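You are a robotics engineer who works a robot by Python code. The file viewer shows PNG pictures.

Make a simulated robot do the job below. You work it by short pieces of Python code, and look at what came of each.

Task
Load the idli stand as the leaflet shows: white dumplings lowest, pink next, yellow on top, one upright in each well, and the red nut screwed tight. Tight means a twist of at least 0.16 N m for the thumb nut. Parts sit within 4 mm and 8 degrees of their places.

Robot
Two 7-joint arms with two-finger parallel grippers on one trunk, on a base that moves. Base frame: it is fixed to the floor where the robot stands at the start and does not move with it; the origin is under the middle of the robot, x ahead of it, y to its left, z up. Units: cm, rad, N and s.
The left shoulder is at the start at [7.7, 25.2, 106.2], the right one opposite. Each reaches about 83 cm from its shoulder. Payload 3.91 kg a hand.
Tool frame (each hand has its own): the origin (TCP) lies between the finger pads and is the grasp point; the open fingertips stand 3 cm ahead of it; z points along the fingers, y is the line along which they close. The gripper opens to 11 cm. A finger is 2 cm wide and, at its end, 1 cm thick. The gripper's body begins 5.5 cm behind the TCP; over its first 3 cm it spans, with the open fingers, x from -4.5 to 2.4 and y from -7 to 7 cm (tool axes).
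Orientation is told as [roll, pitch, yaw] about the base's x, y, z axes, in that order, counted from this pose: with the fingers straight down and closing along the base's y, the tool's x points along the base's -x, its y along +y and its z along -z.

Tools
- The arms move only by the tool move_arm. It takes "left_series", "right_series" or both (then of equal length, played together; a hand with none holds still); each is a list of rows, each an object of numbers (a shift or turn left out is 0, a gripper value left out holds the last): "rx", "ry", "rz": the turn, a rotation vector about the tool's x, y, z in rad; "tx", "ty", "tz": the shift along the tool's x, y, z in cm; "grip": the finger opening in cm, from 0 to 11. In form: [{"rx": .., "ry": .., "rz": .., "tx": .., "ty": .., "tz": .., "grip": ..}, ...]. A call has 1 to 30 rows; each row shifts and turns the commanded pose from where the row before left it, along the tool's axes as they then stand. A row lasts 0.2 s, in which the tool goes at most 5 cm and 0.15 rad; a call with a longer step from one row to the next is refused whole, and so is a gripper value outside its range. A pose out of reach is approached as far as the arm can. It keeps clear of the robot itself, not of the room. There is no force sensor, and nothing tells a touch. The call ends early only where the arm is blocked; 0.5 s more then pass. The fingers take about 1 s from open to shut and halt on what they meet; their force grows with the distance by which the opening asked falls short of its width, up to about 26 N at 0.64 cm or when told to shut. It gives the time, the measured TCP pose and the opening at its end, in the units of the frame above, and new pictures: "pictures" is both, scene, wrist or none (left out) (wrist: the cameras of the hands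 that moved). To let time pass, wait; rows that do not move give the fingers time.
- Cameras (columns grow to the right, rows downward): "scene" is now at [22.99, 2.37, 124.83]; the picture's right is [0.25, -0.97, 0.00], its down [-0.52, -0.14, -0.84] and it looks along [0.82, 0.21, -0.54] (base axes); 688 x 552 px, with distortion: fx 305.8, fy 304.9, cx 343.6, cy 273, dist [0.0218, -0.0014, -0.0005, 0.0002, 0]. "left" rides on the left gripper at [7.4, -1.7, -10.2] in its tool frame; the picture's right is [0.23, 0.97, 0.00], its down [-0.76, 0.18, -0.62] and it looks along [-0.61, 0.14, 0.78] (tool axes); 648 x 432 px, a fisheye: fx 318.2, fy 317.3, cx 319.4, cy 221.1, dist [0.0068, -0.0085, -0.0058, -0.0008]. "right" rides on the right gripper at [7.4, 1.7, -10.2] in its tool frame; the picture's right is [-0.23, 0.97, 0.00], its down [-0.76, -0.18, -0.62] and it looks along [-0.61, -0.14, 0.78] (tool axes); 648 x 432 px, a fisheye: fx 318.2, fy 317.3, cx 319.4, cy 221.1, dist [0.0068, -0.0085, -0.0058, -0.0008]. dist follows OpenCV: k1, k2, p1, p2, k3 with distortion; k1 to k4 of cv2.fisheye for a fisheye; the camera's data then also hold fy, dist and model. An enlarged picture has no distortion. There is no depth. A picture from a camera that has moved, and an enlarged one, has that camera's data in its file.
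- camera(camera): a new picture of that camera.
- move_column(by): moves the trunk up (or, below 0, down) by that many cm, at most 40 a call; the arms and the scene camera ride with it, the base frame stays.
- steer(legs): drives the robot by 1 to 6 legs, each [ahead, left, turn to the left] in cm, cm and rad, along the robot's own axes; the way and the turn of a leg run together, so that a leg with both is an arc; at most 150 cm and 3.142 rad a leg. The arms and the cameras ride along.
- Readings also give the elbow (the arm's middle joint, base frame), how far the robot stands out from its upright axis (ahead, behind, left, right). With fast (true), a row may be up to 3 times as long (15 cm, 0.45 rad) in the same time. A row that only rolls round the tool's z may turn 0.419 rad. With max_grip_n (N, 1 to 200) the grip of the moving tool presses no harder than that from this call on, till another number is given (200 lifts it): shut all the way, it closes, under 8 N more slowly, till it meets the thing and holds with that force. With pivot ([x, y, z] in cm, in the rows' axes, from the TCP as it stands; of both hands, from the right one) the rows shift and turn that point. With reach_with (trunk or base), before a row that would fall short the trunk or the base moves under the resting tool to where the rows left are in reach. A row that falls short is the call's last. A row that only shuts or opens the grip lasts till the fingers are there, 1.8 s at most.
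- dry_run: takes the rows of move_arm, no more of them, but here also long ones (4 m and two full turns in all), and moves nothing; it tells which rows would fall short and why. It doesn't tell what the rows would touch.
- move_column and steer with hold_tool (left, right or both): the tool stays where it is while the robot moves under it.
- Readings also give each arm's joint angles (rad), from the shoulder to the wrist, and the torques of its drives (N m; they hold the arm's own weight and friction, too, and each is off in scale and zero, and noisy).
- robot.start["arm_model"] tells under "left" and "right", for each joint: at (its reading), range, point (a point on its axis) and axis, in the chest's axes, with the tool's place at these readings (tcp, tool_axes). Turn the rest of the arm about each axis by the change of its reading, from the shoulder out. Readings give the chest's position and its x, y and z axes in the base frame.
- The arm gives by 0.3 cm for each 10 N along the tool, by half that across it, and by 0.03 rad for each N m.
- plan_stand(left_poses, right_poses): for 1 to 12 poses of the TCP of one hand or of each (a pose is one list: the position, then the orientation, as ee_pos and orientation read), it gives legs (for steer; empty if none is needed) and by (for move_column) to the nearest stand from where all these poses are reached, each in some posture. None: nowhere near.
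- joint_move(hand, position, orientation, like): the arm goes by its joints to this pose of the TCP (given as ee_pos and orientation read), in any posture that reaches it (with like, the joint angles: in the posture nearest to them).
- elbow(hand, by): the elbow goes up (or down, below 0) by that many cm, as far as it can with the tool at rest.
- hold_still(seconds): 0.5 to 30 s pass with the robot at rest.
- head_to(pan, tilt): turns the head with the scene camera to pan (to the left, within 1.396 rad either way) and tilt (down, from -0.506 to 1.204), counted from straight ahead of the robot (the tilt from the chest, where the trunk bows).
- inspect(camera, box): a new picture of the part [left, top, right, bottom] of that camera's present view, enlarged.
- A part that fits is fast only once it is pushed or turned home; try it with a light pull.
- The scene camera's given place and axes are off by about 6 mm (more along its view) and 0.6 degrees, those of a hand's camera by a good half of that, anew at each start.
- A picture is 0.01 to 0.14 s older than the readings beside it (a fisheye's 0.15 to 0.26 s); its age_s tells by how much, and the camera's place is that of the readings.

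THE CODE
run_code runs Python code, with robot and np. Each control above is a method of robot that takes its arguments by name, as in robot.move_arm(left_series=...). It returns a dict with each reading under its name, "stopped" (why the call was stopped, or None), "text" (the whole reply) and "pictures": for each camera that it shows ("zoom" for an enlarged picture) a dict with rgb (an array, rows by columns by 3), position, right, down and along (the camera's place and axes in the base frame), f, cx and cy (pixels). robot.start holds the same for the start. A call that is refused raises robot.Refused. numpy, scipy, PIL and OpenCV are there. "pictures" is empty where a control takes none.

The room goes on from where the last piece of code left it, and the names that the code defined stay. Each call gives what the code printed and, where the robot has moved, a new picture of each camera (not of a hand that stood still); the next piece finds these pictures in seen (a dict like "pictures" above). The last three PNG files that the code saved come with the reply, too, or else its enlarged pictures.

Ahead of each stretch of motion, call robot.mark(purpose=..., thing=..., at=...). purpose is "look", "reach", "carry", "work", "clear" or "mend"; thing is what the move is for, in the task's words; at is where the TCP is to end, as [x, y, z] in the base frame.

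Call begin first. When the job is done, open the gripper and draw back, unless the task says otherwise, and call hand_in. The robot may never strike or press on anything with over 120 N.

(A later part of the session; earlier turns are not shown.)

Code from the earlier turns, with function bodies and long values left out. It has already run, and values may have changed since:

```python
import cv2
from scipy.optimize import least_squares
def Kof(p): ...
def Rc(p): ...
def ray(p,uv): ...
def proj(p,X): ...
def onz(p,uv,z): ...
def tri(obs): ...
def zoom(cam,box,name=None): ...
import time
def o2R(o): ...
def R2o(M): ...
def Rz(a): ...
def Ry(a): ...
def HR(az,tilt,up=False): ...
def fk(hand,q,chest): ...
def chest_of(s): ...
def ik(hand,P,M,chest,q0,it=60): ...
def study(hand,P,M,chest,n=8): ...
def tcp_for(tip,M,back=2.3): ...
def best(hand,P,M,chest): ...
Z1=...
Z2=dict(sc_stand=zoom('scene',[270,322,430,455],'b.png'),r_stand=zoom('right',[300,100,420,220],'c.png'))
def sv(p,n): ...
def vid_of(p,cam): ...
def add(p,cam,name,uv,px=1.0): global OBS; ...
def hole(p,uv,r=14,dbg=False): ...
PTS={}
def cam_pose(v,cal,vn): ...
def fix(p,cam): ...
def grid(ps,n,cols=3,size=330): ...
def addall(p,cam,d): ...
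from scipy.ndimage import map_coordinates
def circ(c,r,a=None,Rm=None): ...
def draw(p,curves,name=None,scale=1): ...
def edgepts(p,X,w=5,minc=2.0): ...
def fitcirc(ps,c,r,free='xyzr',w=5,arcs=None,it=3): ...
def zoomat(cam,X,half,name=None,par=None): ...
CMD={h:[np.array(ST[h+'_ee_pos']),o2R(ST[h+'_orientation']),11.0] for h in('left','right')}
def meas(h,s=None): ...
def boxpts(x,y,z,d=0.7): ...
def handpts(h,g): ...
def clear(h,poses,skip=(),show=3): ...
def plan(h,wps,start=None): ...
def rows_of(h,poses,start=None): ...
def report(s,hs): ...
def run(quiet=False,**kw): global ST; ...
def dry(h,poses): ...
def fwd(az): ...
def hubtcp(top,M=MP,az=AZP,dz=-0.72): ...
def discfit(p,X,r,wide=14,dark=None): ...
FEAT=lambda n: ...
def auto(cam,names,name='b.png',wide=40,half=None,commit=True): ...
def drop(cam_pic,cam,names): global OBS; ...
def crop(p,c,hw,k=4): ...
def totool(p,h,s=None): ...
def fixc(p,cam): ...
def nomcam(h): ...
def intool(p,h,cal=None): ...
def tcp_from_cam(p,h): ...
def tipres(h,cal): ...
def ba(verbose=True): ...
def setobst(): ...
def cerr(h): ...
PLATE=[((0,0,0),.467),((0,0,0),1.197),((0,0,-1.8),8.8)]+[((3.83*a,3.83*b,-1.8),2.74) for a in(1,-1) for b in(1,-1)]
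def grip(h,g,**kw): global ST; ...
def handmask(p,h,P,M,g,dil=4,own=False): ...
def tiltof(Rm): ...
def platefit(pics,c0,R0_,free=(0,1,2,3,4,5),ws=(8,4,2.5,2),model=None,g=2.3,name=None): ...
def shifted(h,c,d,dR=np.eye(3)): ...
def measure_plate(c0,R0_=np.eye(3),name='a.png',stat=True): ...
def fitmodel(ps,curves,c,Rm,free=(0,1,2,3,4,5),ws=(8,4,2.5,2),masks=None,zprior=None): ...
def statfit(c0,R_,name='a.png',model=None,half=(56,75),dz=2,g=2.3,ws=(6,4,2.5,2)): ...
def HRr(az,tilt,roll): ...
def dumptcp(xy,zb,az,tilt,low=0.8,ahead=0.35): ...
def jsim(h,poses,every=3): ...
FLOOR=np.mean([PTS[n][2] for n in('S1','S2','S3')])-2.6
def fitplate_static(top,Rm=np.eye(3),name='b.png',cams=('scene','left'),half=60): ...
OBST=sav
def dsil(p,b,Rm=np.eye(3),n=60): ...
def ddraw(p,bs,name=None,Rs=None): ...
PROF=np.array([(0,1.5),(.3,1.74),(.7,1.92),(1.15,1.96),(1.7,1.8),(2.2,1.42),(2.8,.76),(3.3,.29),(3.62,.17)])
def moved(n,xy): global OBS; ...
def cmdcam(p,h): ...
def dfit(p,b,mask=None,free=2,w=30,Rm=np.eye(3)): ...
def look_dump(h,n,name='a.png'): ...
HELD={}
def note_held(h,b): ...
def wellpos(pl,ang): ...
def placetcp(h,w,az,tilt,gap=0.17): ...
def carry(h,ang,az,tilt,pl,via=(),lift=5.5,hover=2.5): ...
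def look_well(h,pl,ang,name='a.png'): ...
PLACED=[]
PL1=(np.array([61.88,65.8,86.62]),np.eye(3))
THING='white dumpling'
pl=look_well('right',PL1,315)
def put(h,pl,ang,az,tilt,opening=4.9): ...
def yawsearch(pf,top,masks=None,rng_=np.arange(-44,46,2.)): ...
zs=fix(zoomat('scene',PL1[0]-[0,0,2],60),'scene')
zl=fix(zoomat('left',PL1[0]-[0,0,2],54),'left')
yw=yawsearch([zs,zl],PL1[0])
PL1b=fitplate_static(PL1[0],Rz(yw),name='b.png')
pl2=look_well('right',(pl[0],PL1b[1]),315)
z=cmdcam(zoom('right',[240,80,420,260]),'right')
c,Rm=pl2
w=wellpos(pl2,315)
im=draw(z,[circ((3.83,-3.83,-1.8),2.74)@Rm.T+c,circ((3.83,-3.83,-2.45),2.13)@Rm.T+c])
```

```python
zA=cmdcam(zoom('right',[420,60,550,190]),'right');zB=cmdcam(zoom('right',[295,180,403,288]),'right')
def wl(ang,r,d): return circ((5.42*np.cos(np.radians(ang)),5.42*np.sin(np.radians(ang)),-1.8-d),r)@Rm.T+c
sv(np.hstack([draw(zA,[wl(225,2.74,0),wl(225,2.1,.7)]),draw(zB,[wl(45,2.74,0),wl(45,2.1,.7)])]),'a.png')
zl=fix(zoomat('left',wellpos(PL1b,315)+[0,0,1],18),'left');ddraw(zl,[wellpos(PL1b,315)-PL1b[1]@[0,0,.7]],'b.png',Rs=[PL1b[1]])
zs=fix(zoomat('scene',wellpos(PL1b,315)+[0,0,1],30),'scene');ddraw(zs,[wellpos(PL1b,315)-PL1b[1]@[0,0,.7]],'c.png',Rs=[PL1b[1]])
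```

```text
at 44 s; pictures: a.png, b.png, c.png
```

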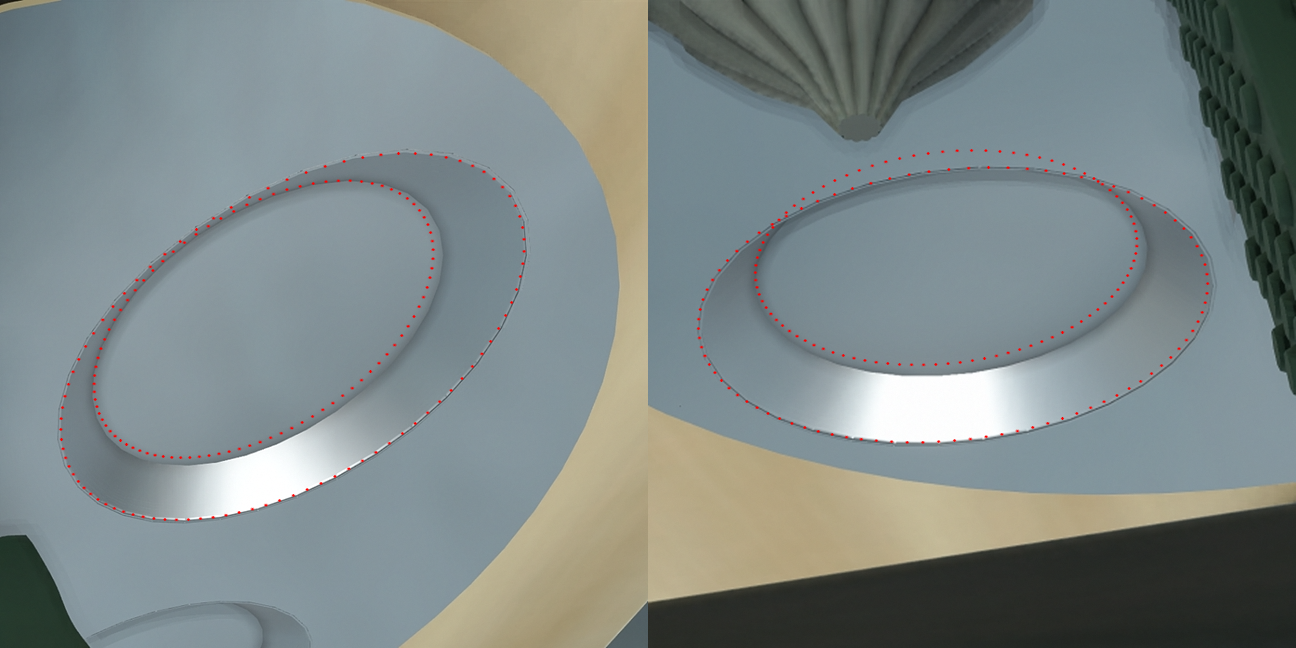

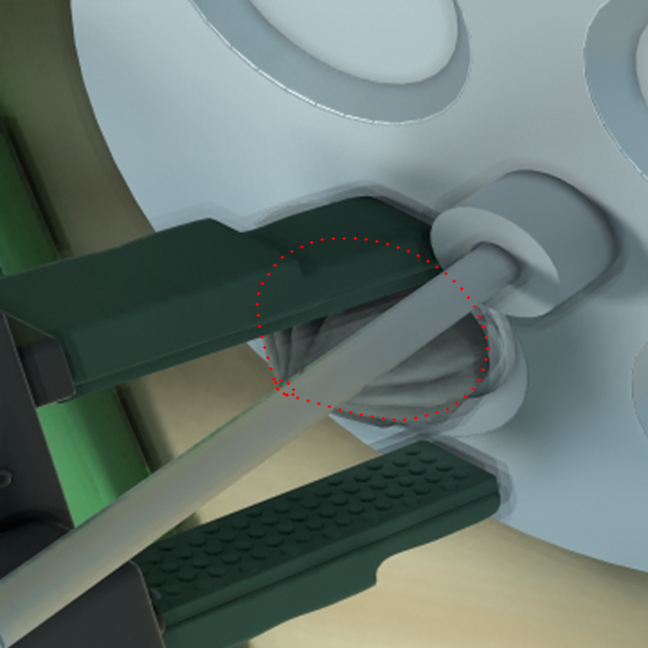

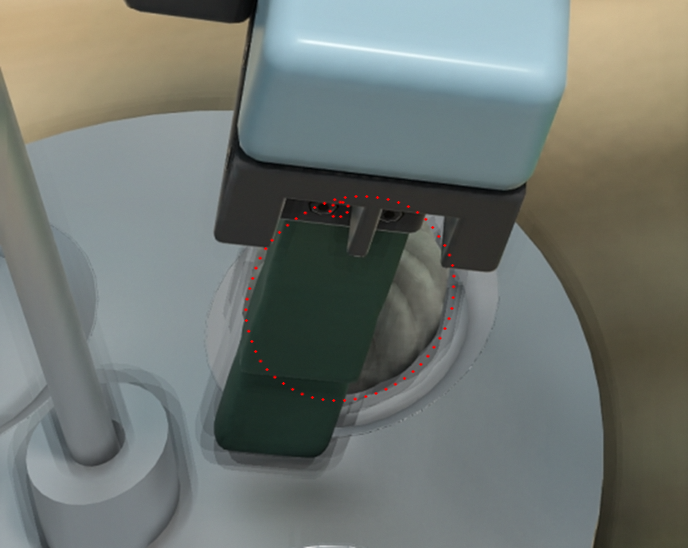

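```python
WD=0.6
def inplate(p,uv,pl,zl_):
    c,Rm=pl;o=Rm.T@(p['position']-c);d=Rm.T@ray(p,uv);return o+d*(zl_-o[2])/d[2]
for hh in(3.55,3.62,3.7): print(hh,inplate(z,(321,447),pl2,-1.8-WD+hh)[:2]-[3.83,-3.83])
w=wellpos(pl2,315);ims=[ddraw(z,[w-Rm@[0,-dy,WD]],Rs=[Rm]) for dy in(0,.25)]
sv(np.hstack(ims),'a.png')
w=wellpos(PL1b,315);sv(np.hstack([ddraw(zs,[w-Rm@[0,-dy,WD]],Rs=[Rm]) for dy in(0,.25)]),'b.png')
```

```text
3.55 [0.069 0.309]
3.62 [0.06 0.22]
3.7 [0.05  0.118]
at 44 s; pictures: a.png, b.png
```

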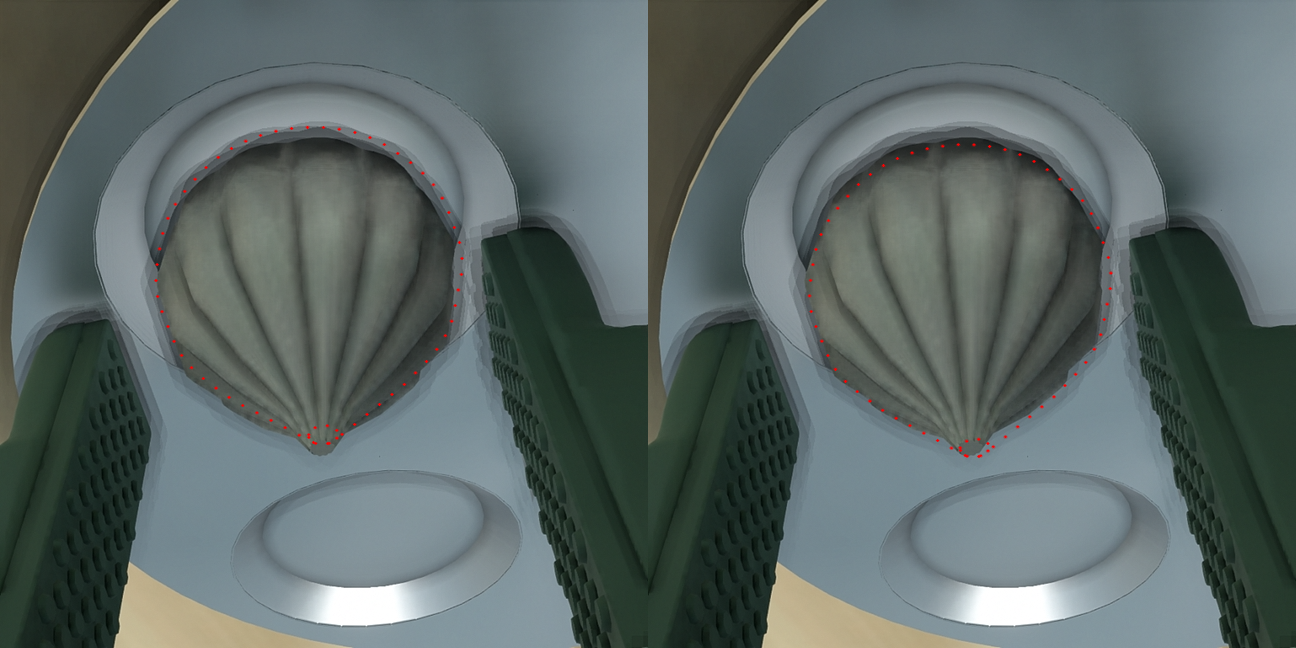

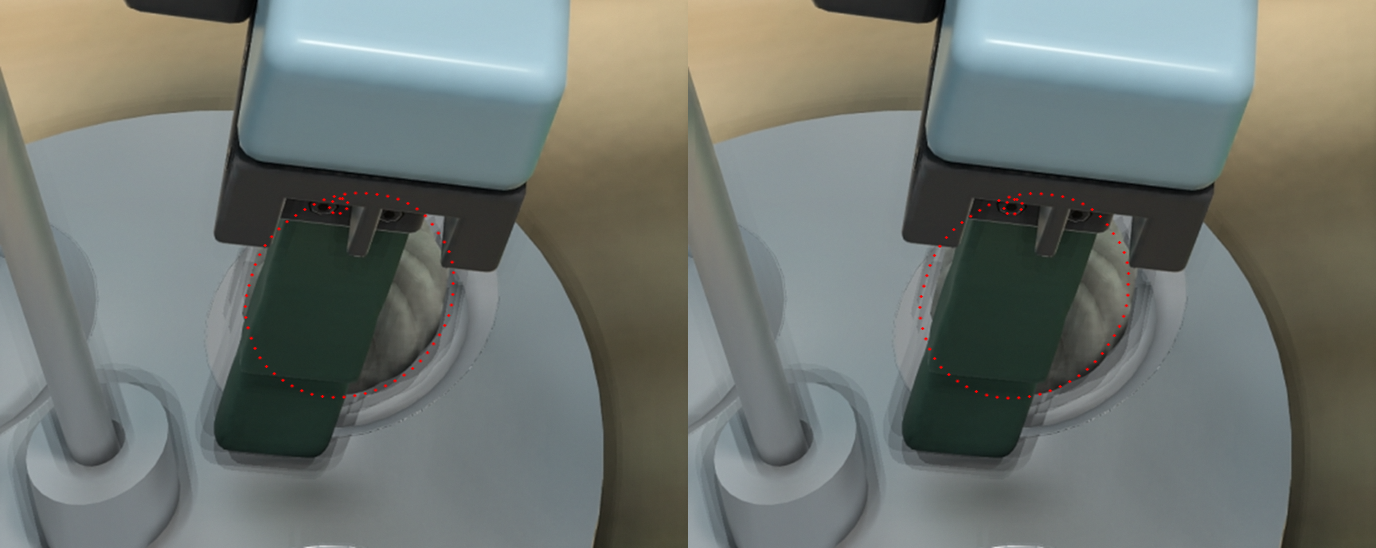

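```python
def placetcp(h,w,az,tilt,gap=0.12):
    "TCP that puts the held dumpling's bottom gap above the floor of the well whose mouth is at w"
    M=HR(az,tilt);return np.array(w)+[0,0,-WD+gap]-M@HELD[h][0],M
def note_held(h,b,lag=0.17):
    z=cmdcam(zoom(h,[240,90,420,270]),h);P,M,g=CMD[h]
    bb,sc_=dfit(z,np.r_[b[:2],FLOOR-lag],handmask(z,h,P,M,3.8,own=True));HELD[h]=(M.T@(bb-P),M.T@np.eye(3));print('in hand',HELD[h][0],'shift',bb-b,sc_)
    return z
def addplaced(name,w):
    b=np.array(w)-[0,0,WD];PLACED.append(b);OBST[name]=[b[:2].copy(),2.0,b[2],b[2]+2.0];OBST[name+'t']=[b[:2].copy(),.9,b[2],b[2]+3.65]
def reach_dump(h,n,az,tilt,via=(),first=None,hover=4.0):
    P0,M0,g=CMD[h];G,M=dumptcp(PTS[n],FLOOR,az,tilt,low=.7)
    wp=list(first if first is not None else [dict(P=P0+[0,0,5]-M0[:,2]*1.5,v=2.5,r=3)])+list(via)+[dict(P=G+[0,0,hover+2.5],M=M,r=2),dict(P=G+[0,0,hover],v=1.5)]
    ps=plan(h,wp)
    ps=[(P,M_,(g if i<3 else 5.6)) for i,(P,M_,_) in enumerate(ps)]
    clear(h,ps);clear(h,[(G,M,5.6)],skip=(n,n+'t','table'),show=2);jsim(h,ps)
    robot.mark(purpose='reach',thing=THING,at=G.round(1).tolist());return ps
def take_dump(h,n,b,az,tilt):
    G,M=dumptcp(b,FLOOR,az,tilt,low=0.7)
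    run(**{h:plan(h,[dict(P=G+[0,0,1],v=1.5),dict(P=G,v=1)])},quiet=True);e=meas(h)[0]-G;print('err',e)
    assert abs(e[2])<.55
    s=grip(h,0,max_grip_n=5);assert 3.3<s[h+'_grip_width']<4.1
    z=note_held(h,b)
    for k in(n,n+'t'): del OBST[k]
    return z
addplaced('d315',wellpos(PL1b,315))
ps=reach_dump('right','W3',35,20,via=[dict(P=[59,37,95],M=HR(60,20),r=8)])
s=run(right=ps)
b,sc_=look_dump('right','W3')
def refit_plate(pl,name='b.png',cams=('scene','left'),half=60):
    pf=[fix(zoomat(c,pl[0]-[0,0,2],half),c) for c in cams];mk=[]
    for p in pf:
        m=np.zeros(p['rgb'].shape[:2],np.uint8)
        for b_ in PLACED:
            if b_[2]>pl[0][2]-4: q,n=dsil(p,b_);cv2.fillConvexPoly(m,(q+7*n).astype(np.int32),1)
        mk.append(m)
    y0=np.degrees(np.arctan2(pl[1][1,0],pl[1][0,0]));yw=yawsearch(pf,pl[0],rng_=y0+np.arange(-30,31,2.))
    c,R2,q=fitmodel(pf,PLATE,pl[0],Rz(yw-y0)@pl[1],ws=(14,10,6,3,2),masks=mk);print('plate',c,tiltof(R2),q)
    ims=[]
    for p in pf:
        im=draw(p,[circ(cc,r)@R2.T+c for cc,r in PLATE]);bs=[]
        for ang in(45,135,225,315):
            w=wellpos((c,R2),ang)-R2@[0,0,WD]
            if any(np.linalg.norm(w-b_)<2.5 for b_ in PLACED): bs.append(w)
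        im=ddraw(dict(p,rgb=im),bs,Rs=[R2]*4);ims.append(cv2.resize(im,(int(600*im.shape[1]/im.shape[0]),600)))
    sv(np.hstack(ims),name);return c,R2
PL1=refit_plate(PL1b)
```

```text
clearance [(('fingers', 'd315'), (1.38, 0)), (('fingers', 'd315t'), (1.53, 0)), (('fingers', 'rod'), (1.59, 0))] [(('body', 'rod'), (1.15, 0)), (('body', 'd315t'), (7.88, 0)), (('body', 'P4t'), (8.82, 15))]
 clearance [(('fingers', 'Y4'), (1.8, 0)), (('fingers', 'S1'), (2.03, 0))] [(('body', 'P4t'), (4.99, 0)), (('body', 'S2'), (5.78, 0))]
 model: margin 0.5 lowest elbow 104.8 miss 0.0 end q [ 1.37  1.38 -1.03  1.97  1.44 -1.17 -0.06]
right t 47.3 stopped None pos [55.24 16.36 90.13] err [-0.105 -0.179  0.016] rot err [0.55  4.13  2.156] grip 5.68 
  q [1.375, 1.382, -1.021, 1.972, 1.45, -1.178, -0.066] elbow [22.55, -0.9, 110.08] tq [13.57, 5.76, 6.68, -0.09, 0.1, 0.35, 0.29]
W3 found at [55.483 16.629 82.253] off [-0.22 -0.16] score 0.41
plate [61.995 65.878 86.577] (array([-0.19, -0.12]), np.float64(-6.5)) ([915, 834], 0.21, 0.98)
at 47 s; pictures: scene, right, a.png, b.png
```

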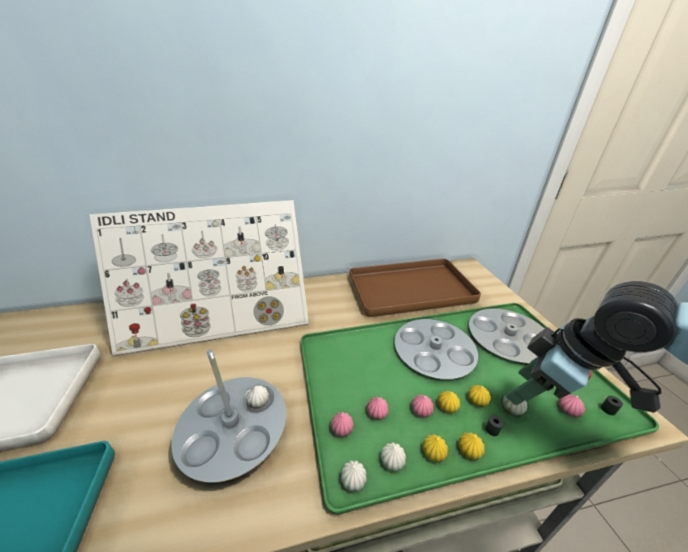

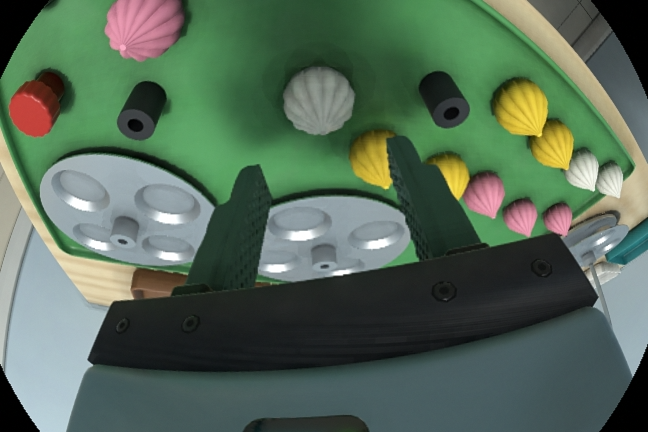

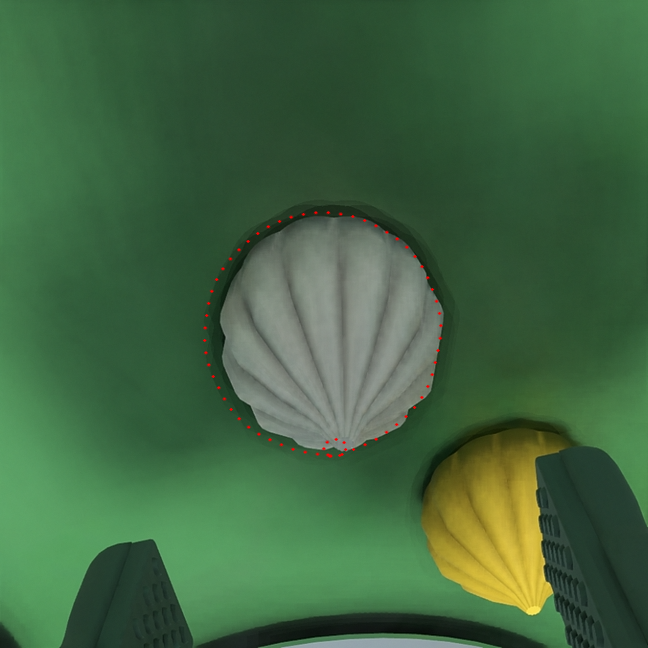

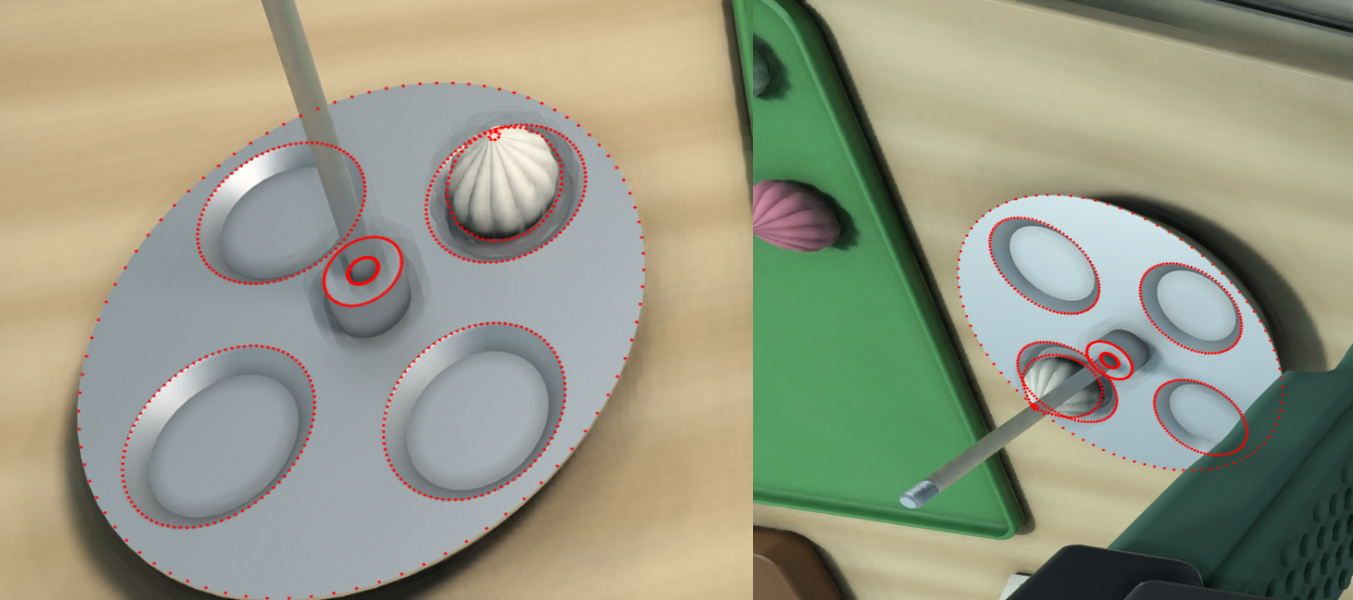

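```python
def dfit(p,b,mask=None,Rm=np.eye(3)):
    "fit a dumpling's place to its outline against the green tray"
    b=np.array(b,float);im=cv2.GaussianBlur(p['rgb'].astype(np.float32),(0,0),1.2)
    gr=(im[...,1]-np.maximum(im[...,0],im[...,2]))/(im[...,1]+8);fg=np.clip((0.26-gr)/0.12,0,1)
    mask=np.zeros(fg.shape,np.float32) if mask is None else mask.astype(np.float32)
    s=lambda Q,A:map_coordinates(A,[Q[...,1],Q[...,0]],order=1,mode='nearest')
    px=np.linalg.norm(proj(p,b+[0,0,1])-proj(p,b+[0,0,1]+p['right']))
    def score(bb,d):
        q,n=dsil(p,bb,Rm);return ((s(q-d*n,fg)-s(q+d*n,fg))*(s(q,mask)<.5)).mean()
    g=np.arange(-1.2,1.21,.3);c=[b+[x,y,0] for x in g for y in g];b=c[int(np.argmax([score(bb,.35*px) for bb in c]))]
    for w in(.5,.3,.25):
        q,n=dsil(p,b,Rm,90);t=np.arange(-w*px,w*px,.5);Q=q[:,None]+t[None,:,None]*n[:,None];v=s(Q,fg)
        ok=(v[:,:4].mean(1)>.7)&(v[:,-4:].mean(1)<.3)&(s(Q,mask).max(1)<.5);d=t[0]+v.sum(1)*.5
        c0=b+[0,0,1.3];J=np.array([proj(p,c0+e)-proj(p,c0) for e in([1,0,0],[0,1,0])]).T
        A=np.c_[n@J,np.full(len(n),px)][ok]
        x=least_squares(lambda x:np.r_[A@x-d[ok],(x[2]+.04)*px*2],np.zeros(3),loss='soft_l1',f_scale=.05*px).x;b=b+[x[0],x[1],0]
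    return b,(round(float(ok.mean()),2),round(float(x[2]),2))
LOW=.85
def reach_dump(h,n,az,tilt,via=(),first=None,hover=4.0):
    P0,M0,g=CMD[h];G,M=dumptcp(PTS[n],FLOOR,az,tilt,low=LOW)
    wp=list(first if first is not None else [dict(P=P0+[0,0,5]-M0[:,2]*1.5,v=2.5,r=3)])+list(via)+[dict(P=G+[0,0,hover+2.5],M=M,r=2),dict(P=G+[0,0,hover],v=1.5)]
    ps=plan(h,wp)
    ps=[(P,M_,(g if i<3 else 5.6)) for i,(P,M_,_) in enumerate(ps)]
    clear(h,ps);clear(h,[(G,M,5.6)],skip=(n,n+'t','table'),show=2);jsim(h,ps)
    robot.mark(purpose='reach',thing=THING,at=G.round(1).tolist());return ps
def take_dump(h,n,b,az,tilt):
    G,M=dumptcp(b,FLOOR,az,tilt,low=LOW)
    run(**{h:plan(h,[dict(P=G+[0,0,1],v=1.5),dict(P=G,v=1)])},quiet=True);e=meas(h)[0]-G;print('err',e)
    assert abs(e[2])<.55
    s=grip(h,0,max_grip_n=5);assert 3.3<s[h+'_grip_width']<4.1
    z=note_held(h,b,lag=.1);ddraw(z,[CMD[h][0]+CMD[h][1]@HELD[h][0]],'c.png')
    for k in(n,n+'t'): del OBST[k]
    return z
b,sc_=look_dump('right','W3')
assert sc_[0]>.5 and np.linalg.norm(b[:2]-PTS['W3'][:2])<.5
take_dump('right','W3',b,35,20)
ps=carry('right',225,40,20,PL1,via=[dict(P=[55,36,94],r=8)])
s=run(right=ps)
pl=look_well('right',PL1,225,'b.png')
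```

```text
W3 found at [55.425 16.76  82.253] off [-0.278 -0.029] score (1.0, -0.08)
err [-0.077  0.15  -0.084]
right grip 3.65 t 50.0 None
in hand [ 0.585 -0.065  4.162] shift [ 0.396  0.197 -0.1  ] (0.64, 0.01)
 clearance [(('fingers', 'pl1'), (2.91, 14)), (('fingers', 'd315'), (3.88, 14)), (('fingers', 'rod'), (3.98, 14))] [(('body', 'rod'), (3.28, 14)), (('body', 'd315t'), (10.35, 14)), (('body', 'pl1'), (10.5, 14))]
 model: margin 0.33 lowest elbow 102.0 miss 0.0 end q [ 1.64  0.17 -1.29  1.73  0.97 -1.57  0.72]
right t 53.9 stopped None pos [57.08 62.04 90.98] err [0.035 0.04  0.093] rot err [1.547 4.002 4.232] grip 3.65 
  q [1.646, 0.175, -1.306, 1.73, 0.984, -1.55, 0.728] elbow [45.74, 28.49, 102.24] tq [23.27, -0.99, 6.31, 1.69, -0.09, 0.34, 0.32]
plate by hand camera [61.888 65.883 86.818] off [-0.107  0.005  0.241] ([472], 0.38, 0.94)
at 54 s; pictures: scene, right, a.png, c.png, b.png
```

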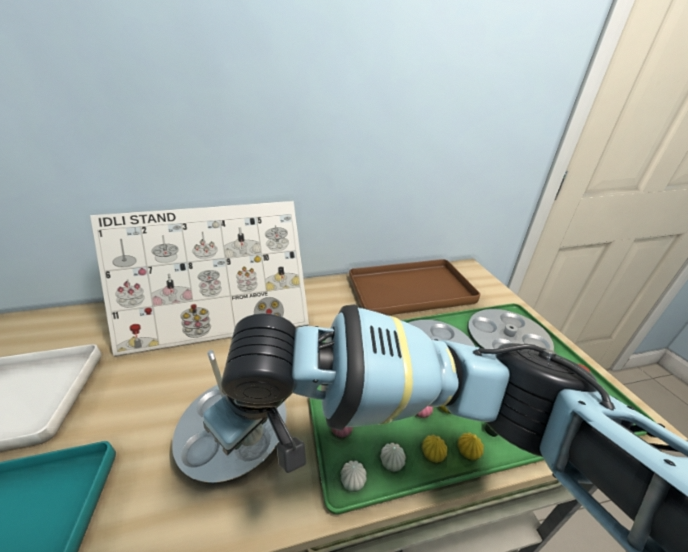

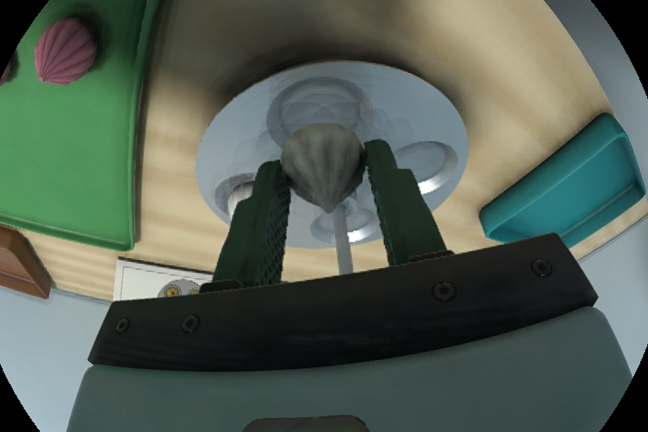

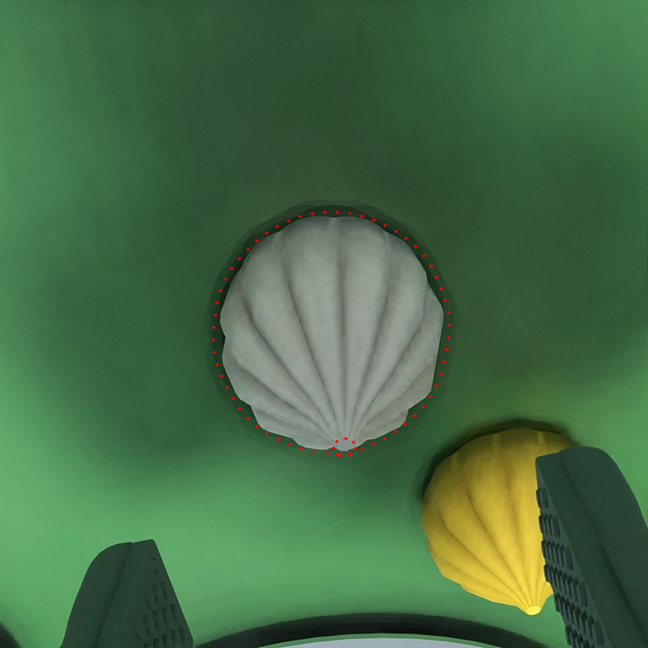

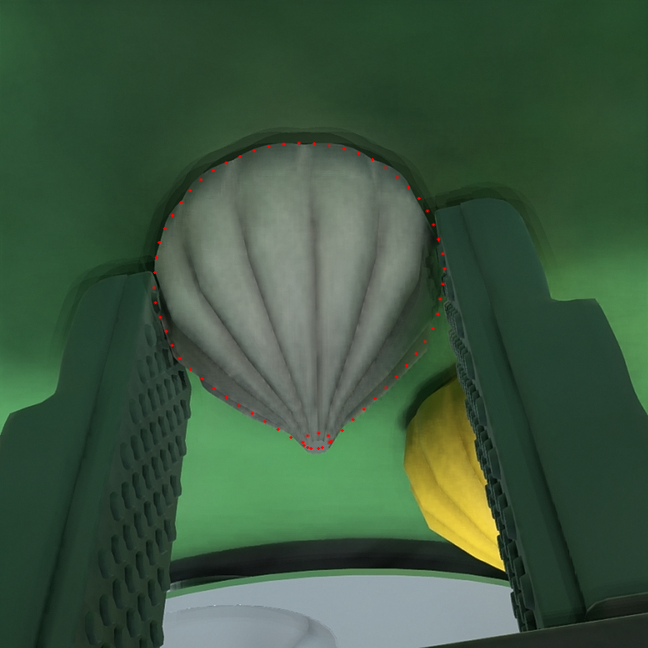

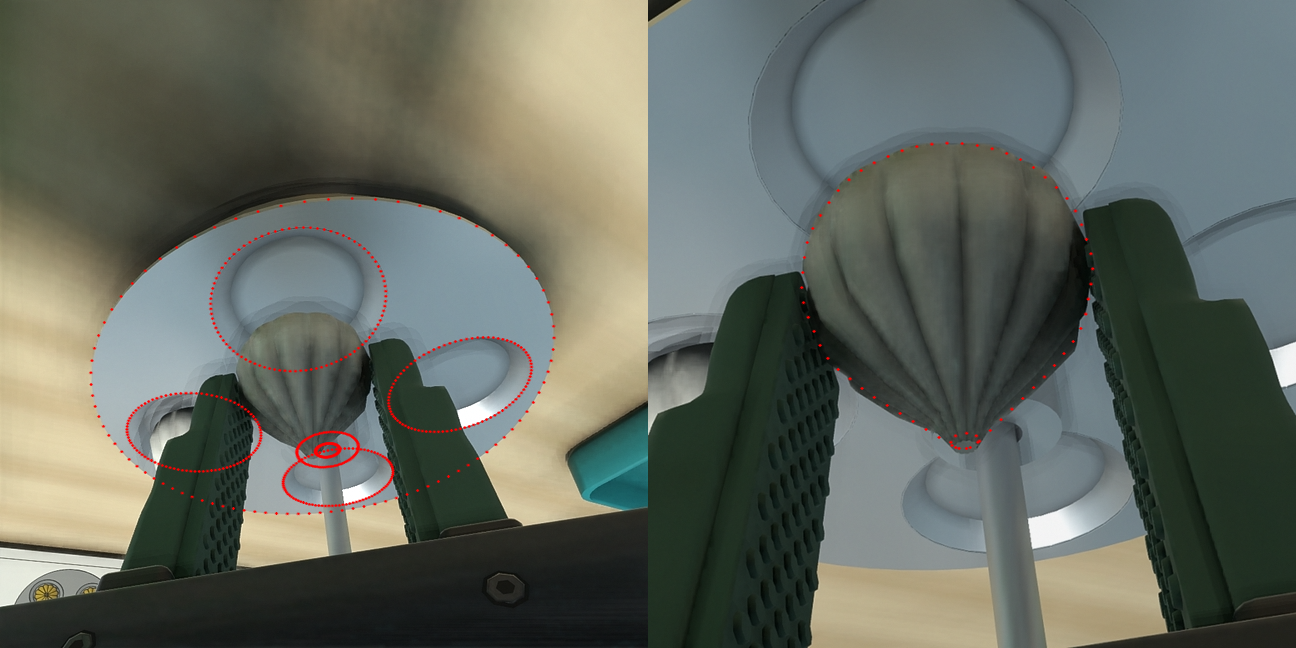

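```python
def heldfit(h,name='c.png',tip=None):
    "3-D place of the held dumpling from its outline and its tip"
    z=cmdcam(zoom(h,[262,105,392,235] if h=='right' else [245,105,375,235]),h);P,M,g=CMD[h];b=P+M@HELD[h][0];Rd=M@HELD[h][1]
    mk=handmask(z,h,P,M,3.7,own=True,dil=6)
    if tip is None: tip,sc_=discfit(z,b+Rd@[0,0,3.62],.165,22)
    g_=cv2.GaussianBlur(z['rgb'].astype(np.float32),(0,0),1.2);px=np.linalg.norm(proj(z,b+[0,0,1])-proj(z,b+[0,0,1]+z['right']))
    for w in(.15,.12,.1):
        q,n=dsil(z,b,Rd,120);ax=proj(z,b+Rd@[0,0,3.6])-proj(z,b);ax/=np.linalg.norm(ax)
        t=np.arange(-w*px,w*px,.5);Q=q[:,None]+t[None,:,None]*n[:,None]
        v=np.stack([map_coordinates(g_[...,c],[Q[...,1],Q[...,0]],order=1) for c in range(3)],-1);v=v/(v.sum(2,keepdims=True)+1)*300
        gr=np.linalg.norm(np.gradient(v,axis=1),axis=2);d=t[gr.argmax(1)]
        ok=((n@ax)<-0.25)&(mk[q[:,1].astype(int),q[:,0].astype(int)]==0)
        J=lambda c0:np.array([(proj(z,c0+.1*e)-proj(z,c0))*10 for e in np.eye(3)]).T
        X=onz(z,q[ok],b[2]+.6);A=np.array([n_@J(x) for n_,x in zip(n[ok],X)]);tp=b+Rd@[0,0,3.62]
        x=least_squares(lambda x:np.r_[A@x-d[ok]-1.0,4*(J(tp)@x-(tip-proj(z,tp)))],np.zeros(3),loss='soft_l1',f_scale=3).x;b=b+x
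    new=M.T@(b-P);print('in hand',new,'change (base axes)',M@(new-HELD[h][0]),'corner over bottom',round((M@[1,0,3])[2]-(M@new)[2],2));HELD[h]=(new,HELD[h][1])
    ddraw(z,[b],name,Rs=[Rd])
heldfit('right')
```

```text
in hand [ 0.719 -0.04   3.862] change (base axes) [-0.192 -0.127  0.236] corner over bottom 0.71
at 54 s; pictures: c.png
```

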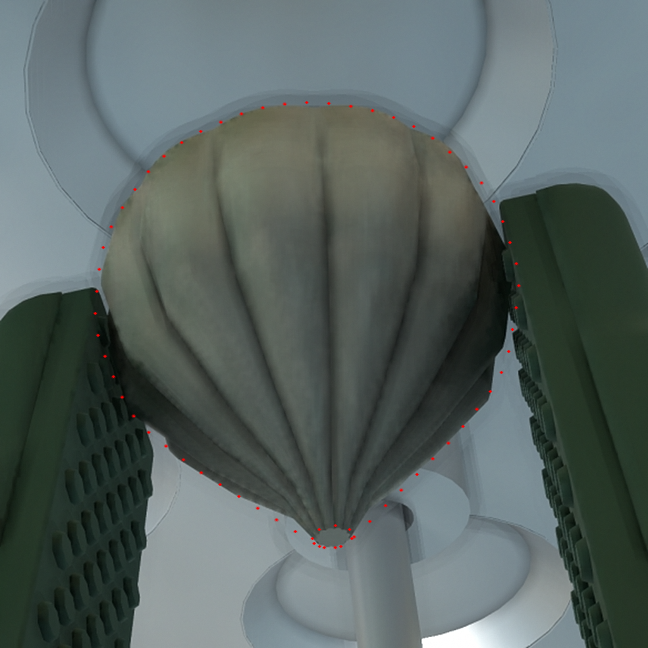

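```python
def prof_resid(p,b):
    zs_=np.linspace(0,3.62,40);rs_=np.interp(zs_,PROF[:,0],PROF[:,1]);aa=np.linspace(0,2*np.pi,90,endpoint=False)
    X=np.vstack([circ((0,0,z_),r_,aa) for z_,r_ in zip(zs_,rs_)]);uv=proj(p,X+b);q,n=dsil(p,b,n=90)
    k=(uv@n.T).argmax(0);Xs=X[k];rad=np.c_[Xs[:,:2]/np.linalg.norm(Xs[:,:2],axis=1)[:,None],0*Xs[:,0]]
    sens=((proj(p,Xs+b+.1*rad)-proj(p,Xs+b))*n).sum(1)*10
    im=cv2.GaussianBlur(p['rgb'].astype(np.float32),(0,0),1.0);gr=(im[...,1]-np.maximum(im[...,0],im[...,2]))/(im[...,1]+8)
    px=np.linalg.norm(proj(p,b)-proj(p,b+p['right']));t=np.arange(-.35*px,.35*px,.5);Q=q[:,None]+t[None,:,None]*n[:,None]
    v=map_coordinates(gr,[Q[...,1],Q[...,0]],order=1);vi=v[:,:4].mean(1);vo=v[:,-4:].mean(1);ok=(vo>.25)&(vi<.1)
    fg=np.clip(((vo*.6+np.maximum(vi,-.1)*.4)[:,None]-v)/.03+.5,0,1);d=t[0]+fg.sum(1)*.5
    return Xs[ok,2],d[ok]/px,sens[ok]/px,n[ok]
rows=[];ims=[]
for cam,ns in(('scene',['W1']),('left',['W1','W2','P1','P2','Y1'])):
    for n in ns:
        try: z=fix(zoomat(cam,PTS[n]-[0,0,2],30 if cam=='scene' else 14),cam)
        except Exception as e: print(e);continue
        ims.append(ddraw(z,[PTS[n]-[0,0,3.62]]))
for p,cam,ns in((Z1['r_tray'],'right',['W3','P4','Y4']),(Z2['r_trayL'],'right',['W1','W2','Y1','Y2','P1','P2']),(Z2['sc_tray'],'scene',['W1','W2','P1','P2','Y1','Y4']),(Z1['l_tray'],'left',['W1','W2','Y1','P3']),(Z2['r_trayR'],'right',['W3','P4','Y4','Y2']),(Z2['l_tray'],'left',['W1','W2','P1','P2'])):
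    pf=fix(p,cam)
    for n in ns:
        zz,d,se,nn=prof_resid(pf,PTS[n]-[0,0,3.62]);rows+=list(zip(zz,d,se))
rows=np.array(rows)
for lo,hi in((0,.1),(.1,.45),(.45,.9),(.9,1.4),(1.4,1.9),(1.9,2.5),(3.4,3.7)):
    m=(rows[:,0]>=lo)&(rows[:,0]<hi)
    if m.sum(): print(lo,hi,m.sum(),'mean off',np.median(rows[m,1]).round(3),'sd',rows[m,1].std().round(3),'sens',rows[m,2].mean().round(2))
grid(ims,'a.png',3,400)
```

```text
0 0.1 79 mean off -0.037 sd 0.047 sens 0.79
0.1 0.45 323 mean off 0.062 sd 0.059 sens 0.92
0.45 0.9 468 mean off 0.016 sd 0.077 sens 1.08
0.9 1.4 450 mean off -0.028 sd 0.091 sens 1.14
1.4 1.9 680 mean off -0.007 sd 0.075 sens 0.96
1.9 2.5 81 mean off 0.08 sd 0.055 sens 0.88
3.4 3.7 116 mean off 0.069 sd 0.048 sens 0.9
at 54 s; pictures: a.png
```

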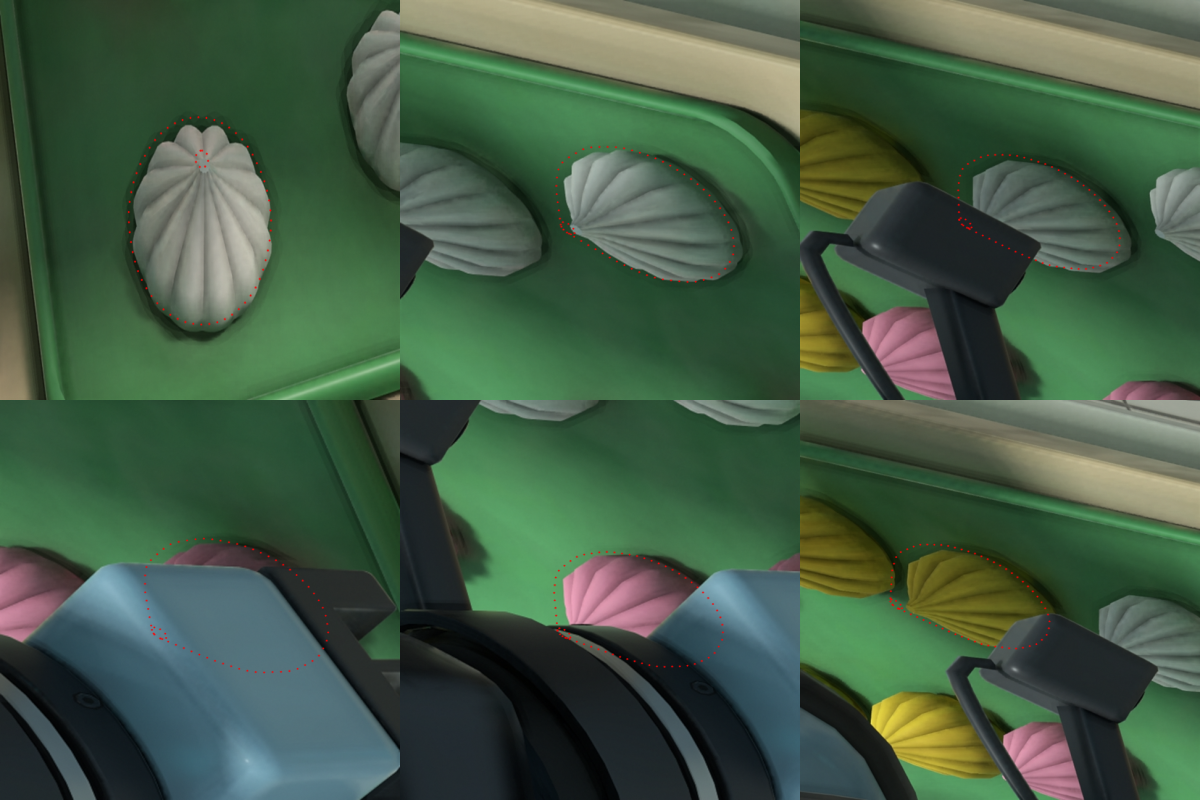

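```python
PROF=np.array([(0,1.45),(.3,1.78),(.7,1.91),(1.15,1.905),(1.7,1.77),(2.2,1.45),(2.8,.76),(3.3,.29),(3.64,.17)])
heldfit('right')
def put(h,pl,ang,az,tilt,opening=4.9,gap=.15):
    T,M=placetcp(h,wellpos(pl,ang),az,tilt,gap);print('fingertip over plate',((T+M@[1,0,3])[2]-wellpos(pl,ang)[2]).round(2))
    s=run(**{h:plan(h,[dict(P=T+[0,0,1.0],v=1.3),dict(P=T,v=.6)])},quiet=True)
    robot.mark(purpose='clear',thing=THING,at=(T+[0,0,4]).round(1).tolist())
    grip(h,opening);time.sleep(.2);P,M,g=CMD[h]
    z=cmdcam(zoom(h,[170,20,490,290]),h);mk=handmask(z,h,P,M,opening,own=True)
    for b_ in [wellpos(pl,ang)-[0,0,WD]]+PLACED:
        q,n=dsil(z,b_);cv2.fillConvexPoly(mk,(q+10*n).astype(np.int32),1)
    c,Rm,q=fitmodel([z],PLATE,pl[0],pl[1],masks=[mk],ws=(12,8,4,2.5,2));print('plate now',c-pl[0],tiltof(Rm),q)
    w=wellpos((c,Rm),ang);z2=cmdcam(zoom(h,[240,80,420,260]),h)
    sv(np.hstack([draw(z,[circ(cc,r)@Rm.T+c for cc,r in PLATE]),ddraw(z2,[w-Rm@[0,0,WD]],Rs=[Rm])]),'a.png');return w
w=put('right',pl,225,40,20)
```

```text
in hand [ 0.659 -0.049  3.948] change (base axes) [ 0.072  0.048 -0.059] corner over bottom 0.77
fingertip over plate 0.32
right grip 4.86 t 55.4 None
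plate now [-0.073 -0.016 -0.032] (array([-0.12, -1.42]), np.float64(-6.7)) ([523], 0.2, 0.89)
at 56 s; pictures: scene, right, c.png, a.png
```

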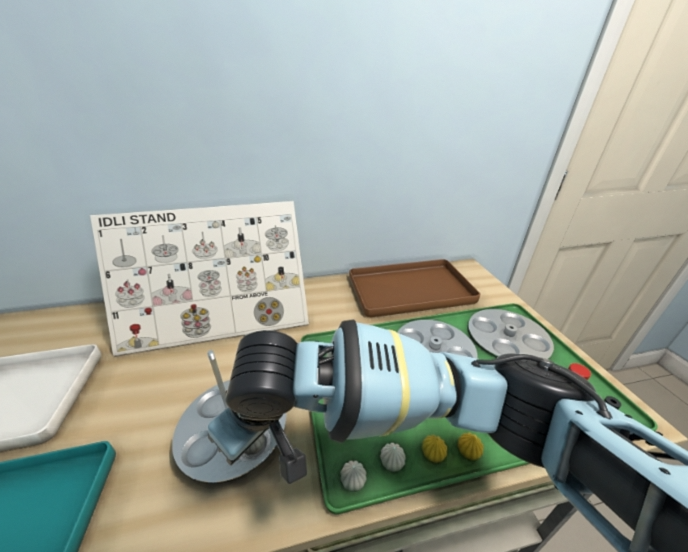

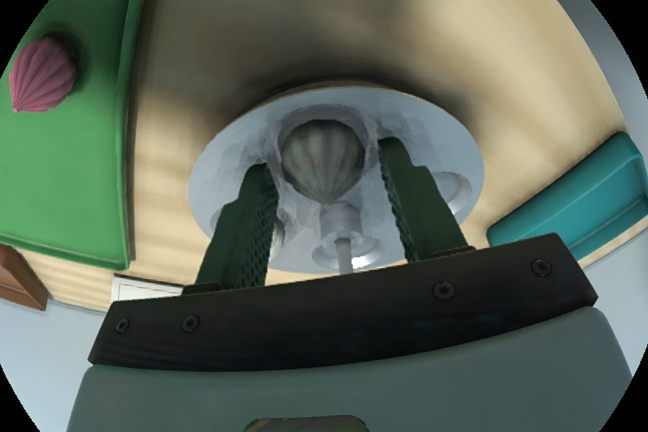

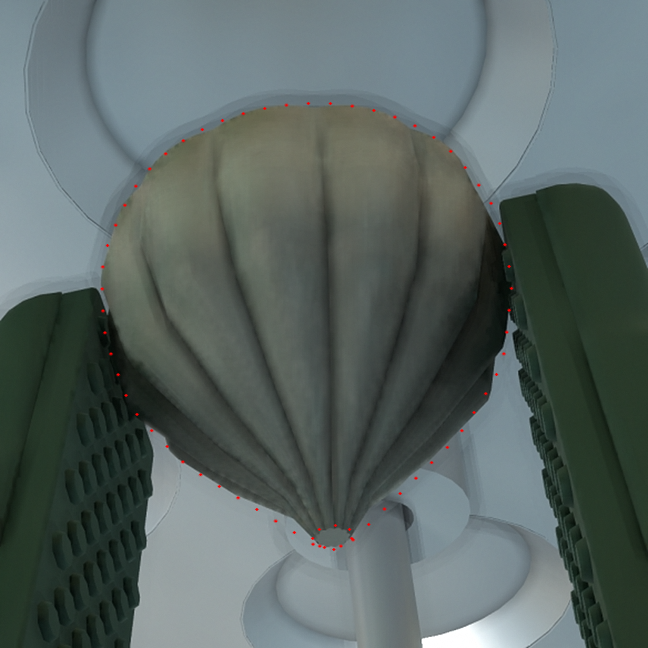

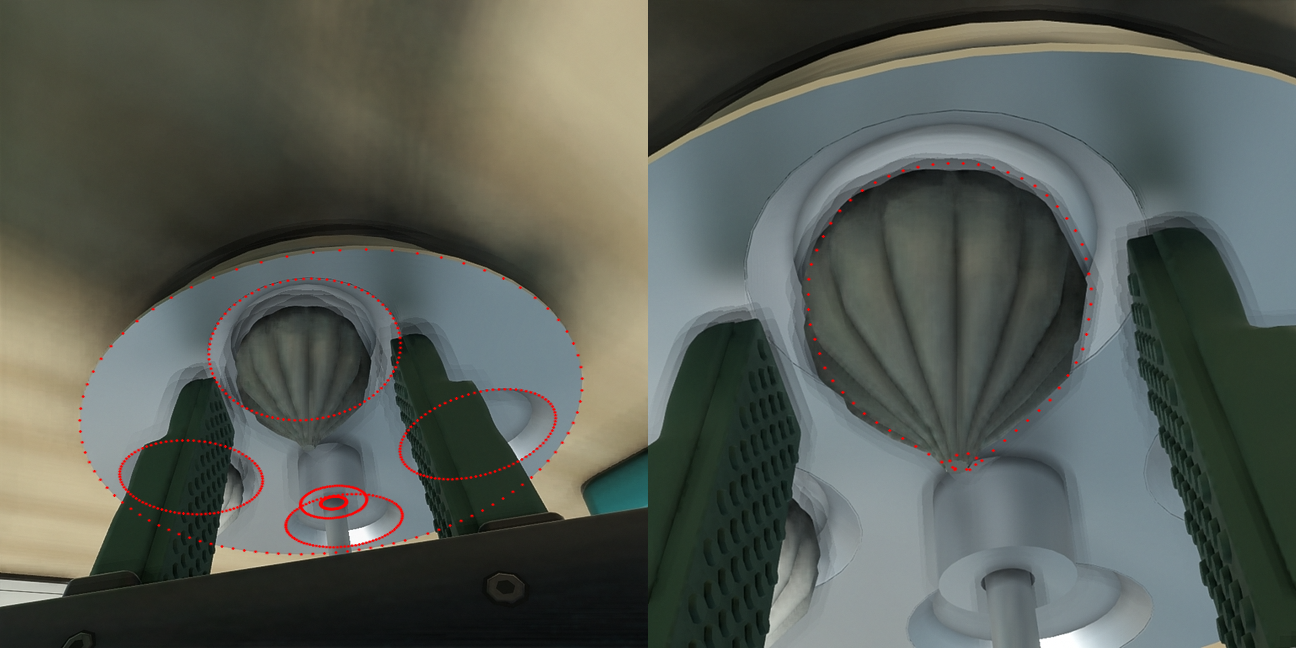

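```python
addplaced('d225',w)
scp=fix(robot.camera(camera='scene')['pictures']['scene'],'scene')
print('tray',onz(fix(Z2['r_trayL'],'right'),[(470,40),(520,130),(600,380),(640,525),(200,108),(10,165)],83.2),onz(fix(Z1['r_tray'],'right'),[(10,215),(90,480),(20,82)],83.2))
def spacertcp(top,az,tilt=50,corner=.7):
    M=HR(az,tilt,1);t=np.radians(tilt)
    return np.array(top)+[0,0,-2.6+corner+np.sin(t)]+np.cos(t)*fwd(az)-3*M[:,2],M
for n in('S2','S3'):
    for az in(0,15,30,45):
        P,M=spacertcp(PTS[n],az);print(n,az,end='');clear('right',[(P,M,4.2)],skip=(n,'table'),show=1)
AZS=30
G,M=spacertcp(PTS['S3'],AZS);P0,M0,g=CMD['right']
wp=[dict(P=P0+[0,0,5]-M0[:,2]*2,v=2.5,r=3),dict(P=[56,44,97],M=HRr(36,26,-50),r=6),dict(P=[56,22,99],M=HRr(33,38,-120),r=6),dict(P=G+[0,0,7.5],M=M,r=2),dict(P=G+[0,0,5.5],v=1.5)]
ps=plan('right',wp);ps=[(P,M_,(g if i<4 else 4.2)) for i,(P,M_,_) in enumerate(ps)];print(len(ps));clear('right',ps);jsim('right',ps);dry('right',ps)
```

```text
tray [[46.912 52.015 83.2  ]
 [51.678 52.973 83.2  ]
 [67.631 52.729 83.2  ]
 [80.053 52.093 83.2  ]
 [46.779 37.159 83.2  ]
 [47.11  25.561 83.2  ]] [[53.437 -4.074 83.2  ]
 [71.274 -4.642 83.2  ]
 [47.043 -1.621 83.2  ]]
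S2 0 clearance [(('fingers', 'P4t'), (1.23, 0))] [(('body', 'S3'), (1.27, 0))]
S2 15 clearance [(('fingers', 'P4t'), (0.63, 0))] [(('body', 'S3'), (0.88, 0))]
S2 30 clearance [(('fingers', 'P4t'), (0.2, 0))] [(('body', 'S3'), (0.88, 0))]
S2 45 clearance [(('fingers', 'P4t'), (-0.24, 0))] [(('body', 'S3'), (0.88, 0))]
S3 0 clearance [(('fingers', 'P4'), (1.67, 0))] [(('body', 'P4t'), (7.13, 0))]
S3 15 clearance [(('fingers', 'P4'), (1.61, 0))] [(('body', 'P4t'), (8.43, 0))]
S3 30 clearance [(('fingers', 'P4'), (1.97, 0))] [(('body', 'P4t'), (9.64, 0))]
S3 45 clearance [(('fingers', 'N'), (2.18, 0))] [(('body', 'N'), (9.65, 0))]
26
 clearance [(('fingers', 'd225t'), (1.53, 0)), (('fingers', 'd225'), (1.57, 0)), (('fingers', 'pl1'), (2.94, 0))] [(('body', 'rod'), (3.45, 0)), (('body', 'd225t'), (8.31, 0)), (('body', 'table'), (8.98, 25))]
 model: margin 0.02 lowest elbow 101.6 miss 2.18 end q [ 2.95  2.07 -2.42  1.71  1.79 -1.05 -2.98]
right hand would fall short: row 22, 23, 24, 25 (row 22: joint 7 at its end (1 is at the shoulder); short by 3.1 cm and 0.122 rad; another posture of the arm reaches the last pose; with reach_with the robot looks for a place from which the rows are in reach)
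at 56 s; pictures: scene
```

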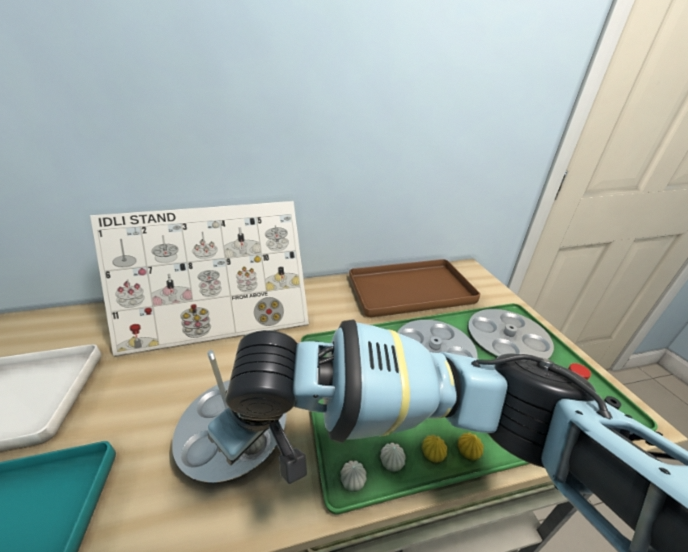

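```python
k=0
for a_,b_ in(((46.9,52.6),(62,52.8)),((46.8,52),(47,-3.5)),((47,-4.1),(64,-4.4))):
    for t in np.linspace(0,1,int(np.linalg.norm(np.subtract(a_,b_))/.9)):
        OBST['rim%d'%k]=[np.array(a_)+t*np.subtract(b_,a_),.55,FLOOR,FLOOR+1.1];k+=1
_clear=clear
def clear(h,poses,skip=(),show=3):
    global OBST
    sav=OBST;low=[P for P,M,g in poses if P[2]<91]
    OBST={n:o for n,o in sav.items() if not n.startswith('rim') or any(np.linalg.norm(P[:2]-o[0])<10 for P in low)}
    try: _clear(h,poses,skip,show)
    finally: OBST=sav
AZS=-12
G,M=spacertcp(PTS['S3'],AZS);clear('right',[(G,M,4.2)],skip=('S3','table'),show=2)
wp=[dict(P=P0+[0,0,5]-M0[:,2]*2,v=2.5,r=3),dict(P=[56,44,97],M=HRr(28,26,-50),r=6),dict(P=[56,22,99],M=HRr(8,38,-120),r=6),dict(P=G+[0,0,7.5],M=M,r=2),dict(P=G+[0,0,5],v=1.5)]
ps=plan('right',wp);ps=[(P,M_,(g if i<4 else 4.2)) for i,(P,M_,_) in enumerate(ps)];print(len(ps));clear('right',ps);jsim('right',ps);dry('right',ps+plan('right',[dict(P=G)],start=ps[-1]))
```

```text
clearance [(('fingers', 'rim82'), (1.07, 0)), (('fingers', 'rim81'), (1.11, 0))] [(('body', 'rim62'), (2.89, 0)), (('body', 'rim63'), (2.99, 0))]
23
 clearance [(('fingers', 'd225'), (1.52, 0)), (('fingers', 'd225t'), (1.53, 0)), (('fingers', 'pl1'), (2.89, 0))] [(('body', 'rod'), (3.45, 0)), (('body', 'rim62'), (7.56, 22)), (('body', 'rim63'), (7.6, 22))]
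 model: margin 0.2 lowest elbow 102.4 miss 0.0 end q [ 1.61  1.84 -1.62  2.12  0.5  -0.49 -1.94]
every row is in reach
at 56 s; pictures: scene
```

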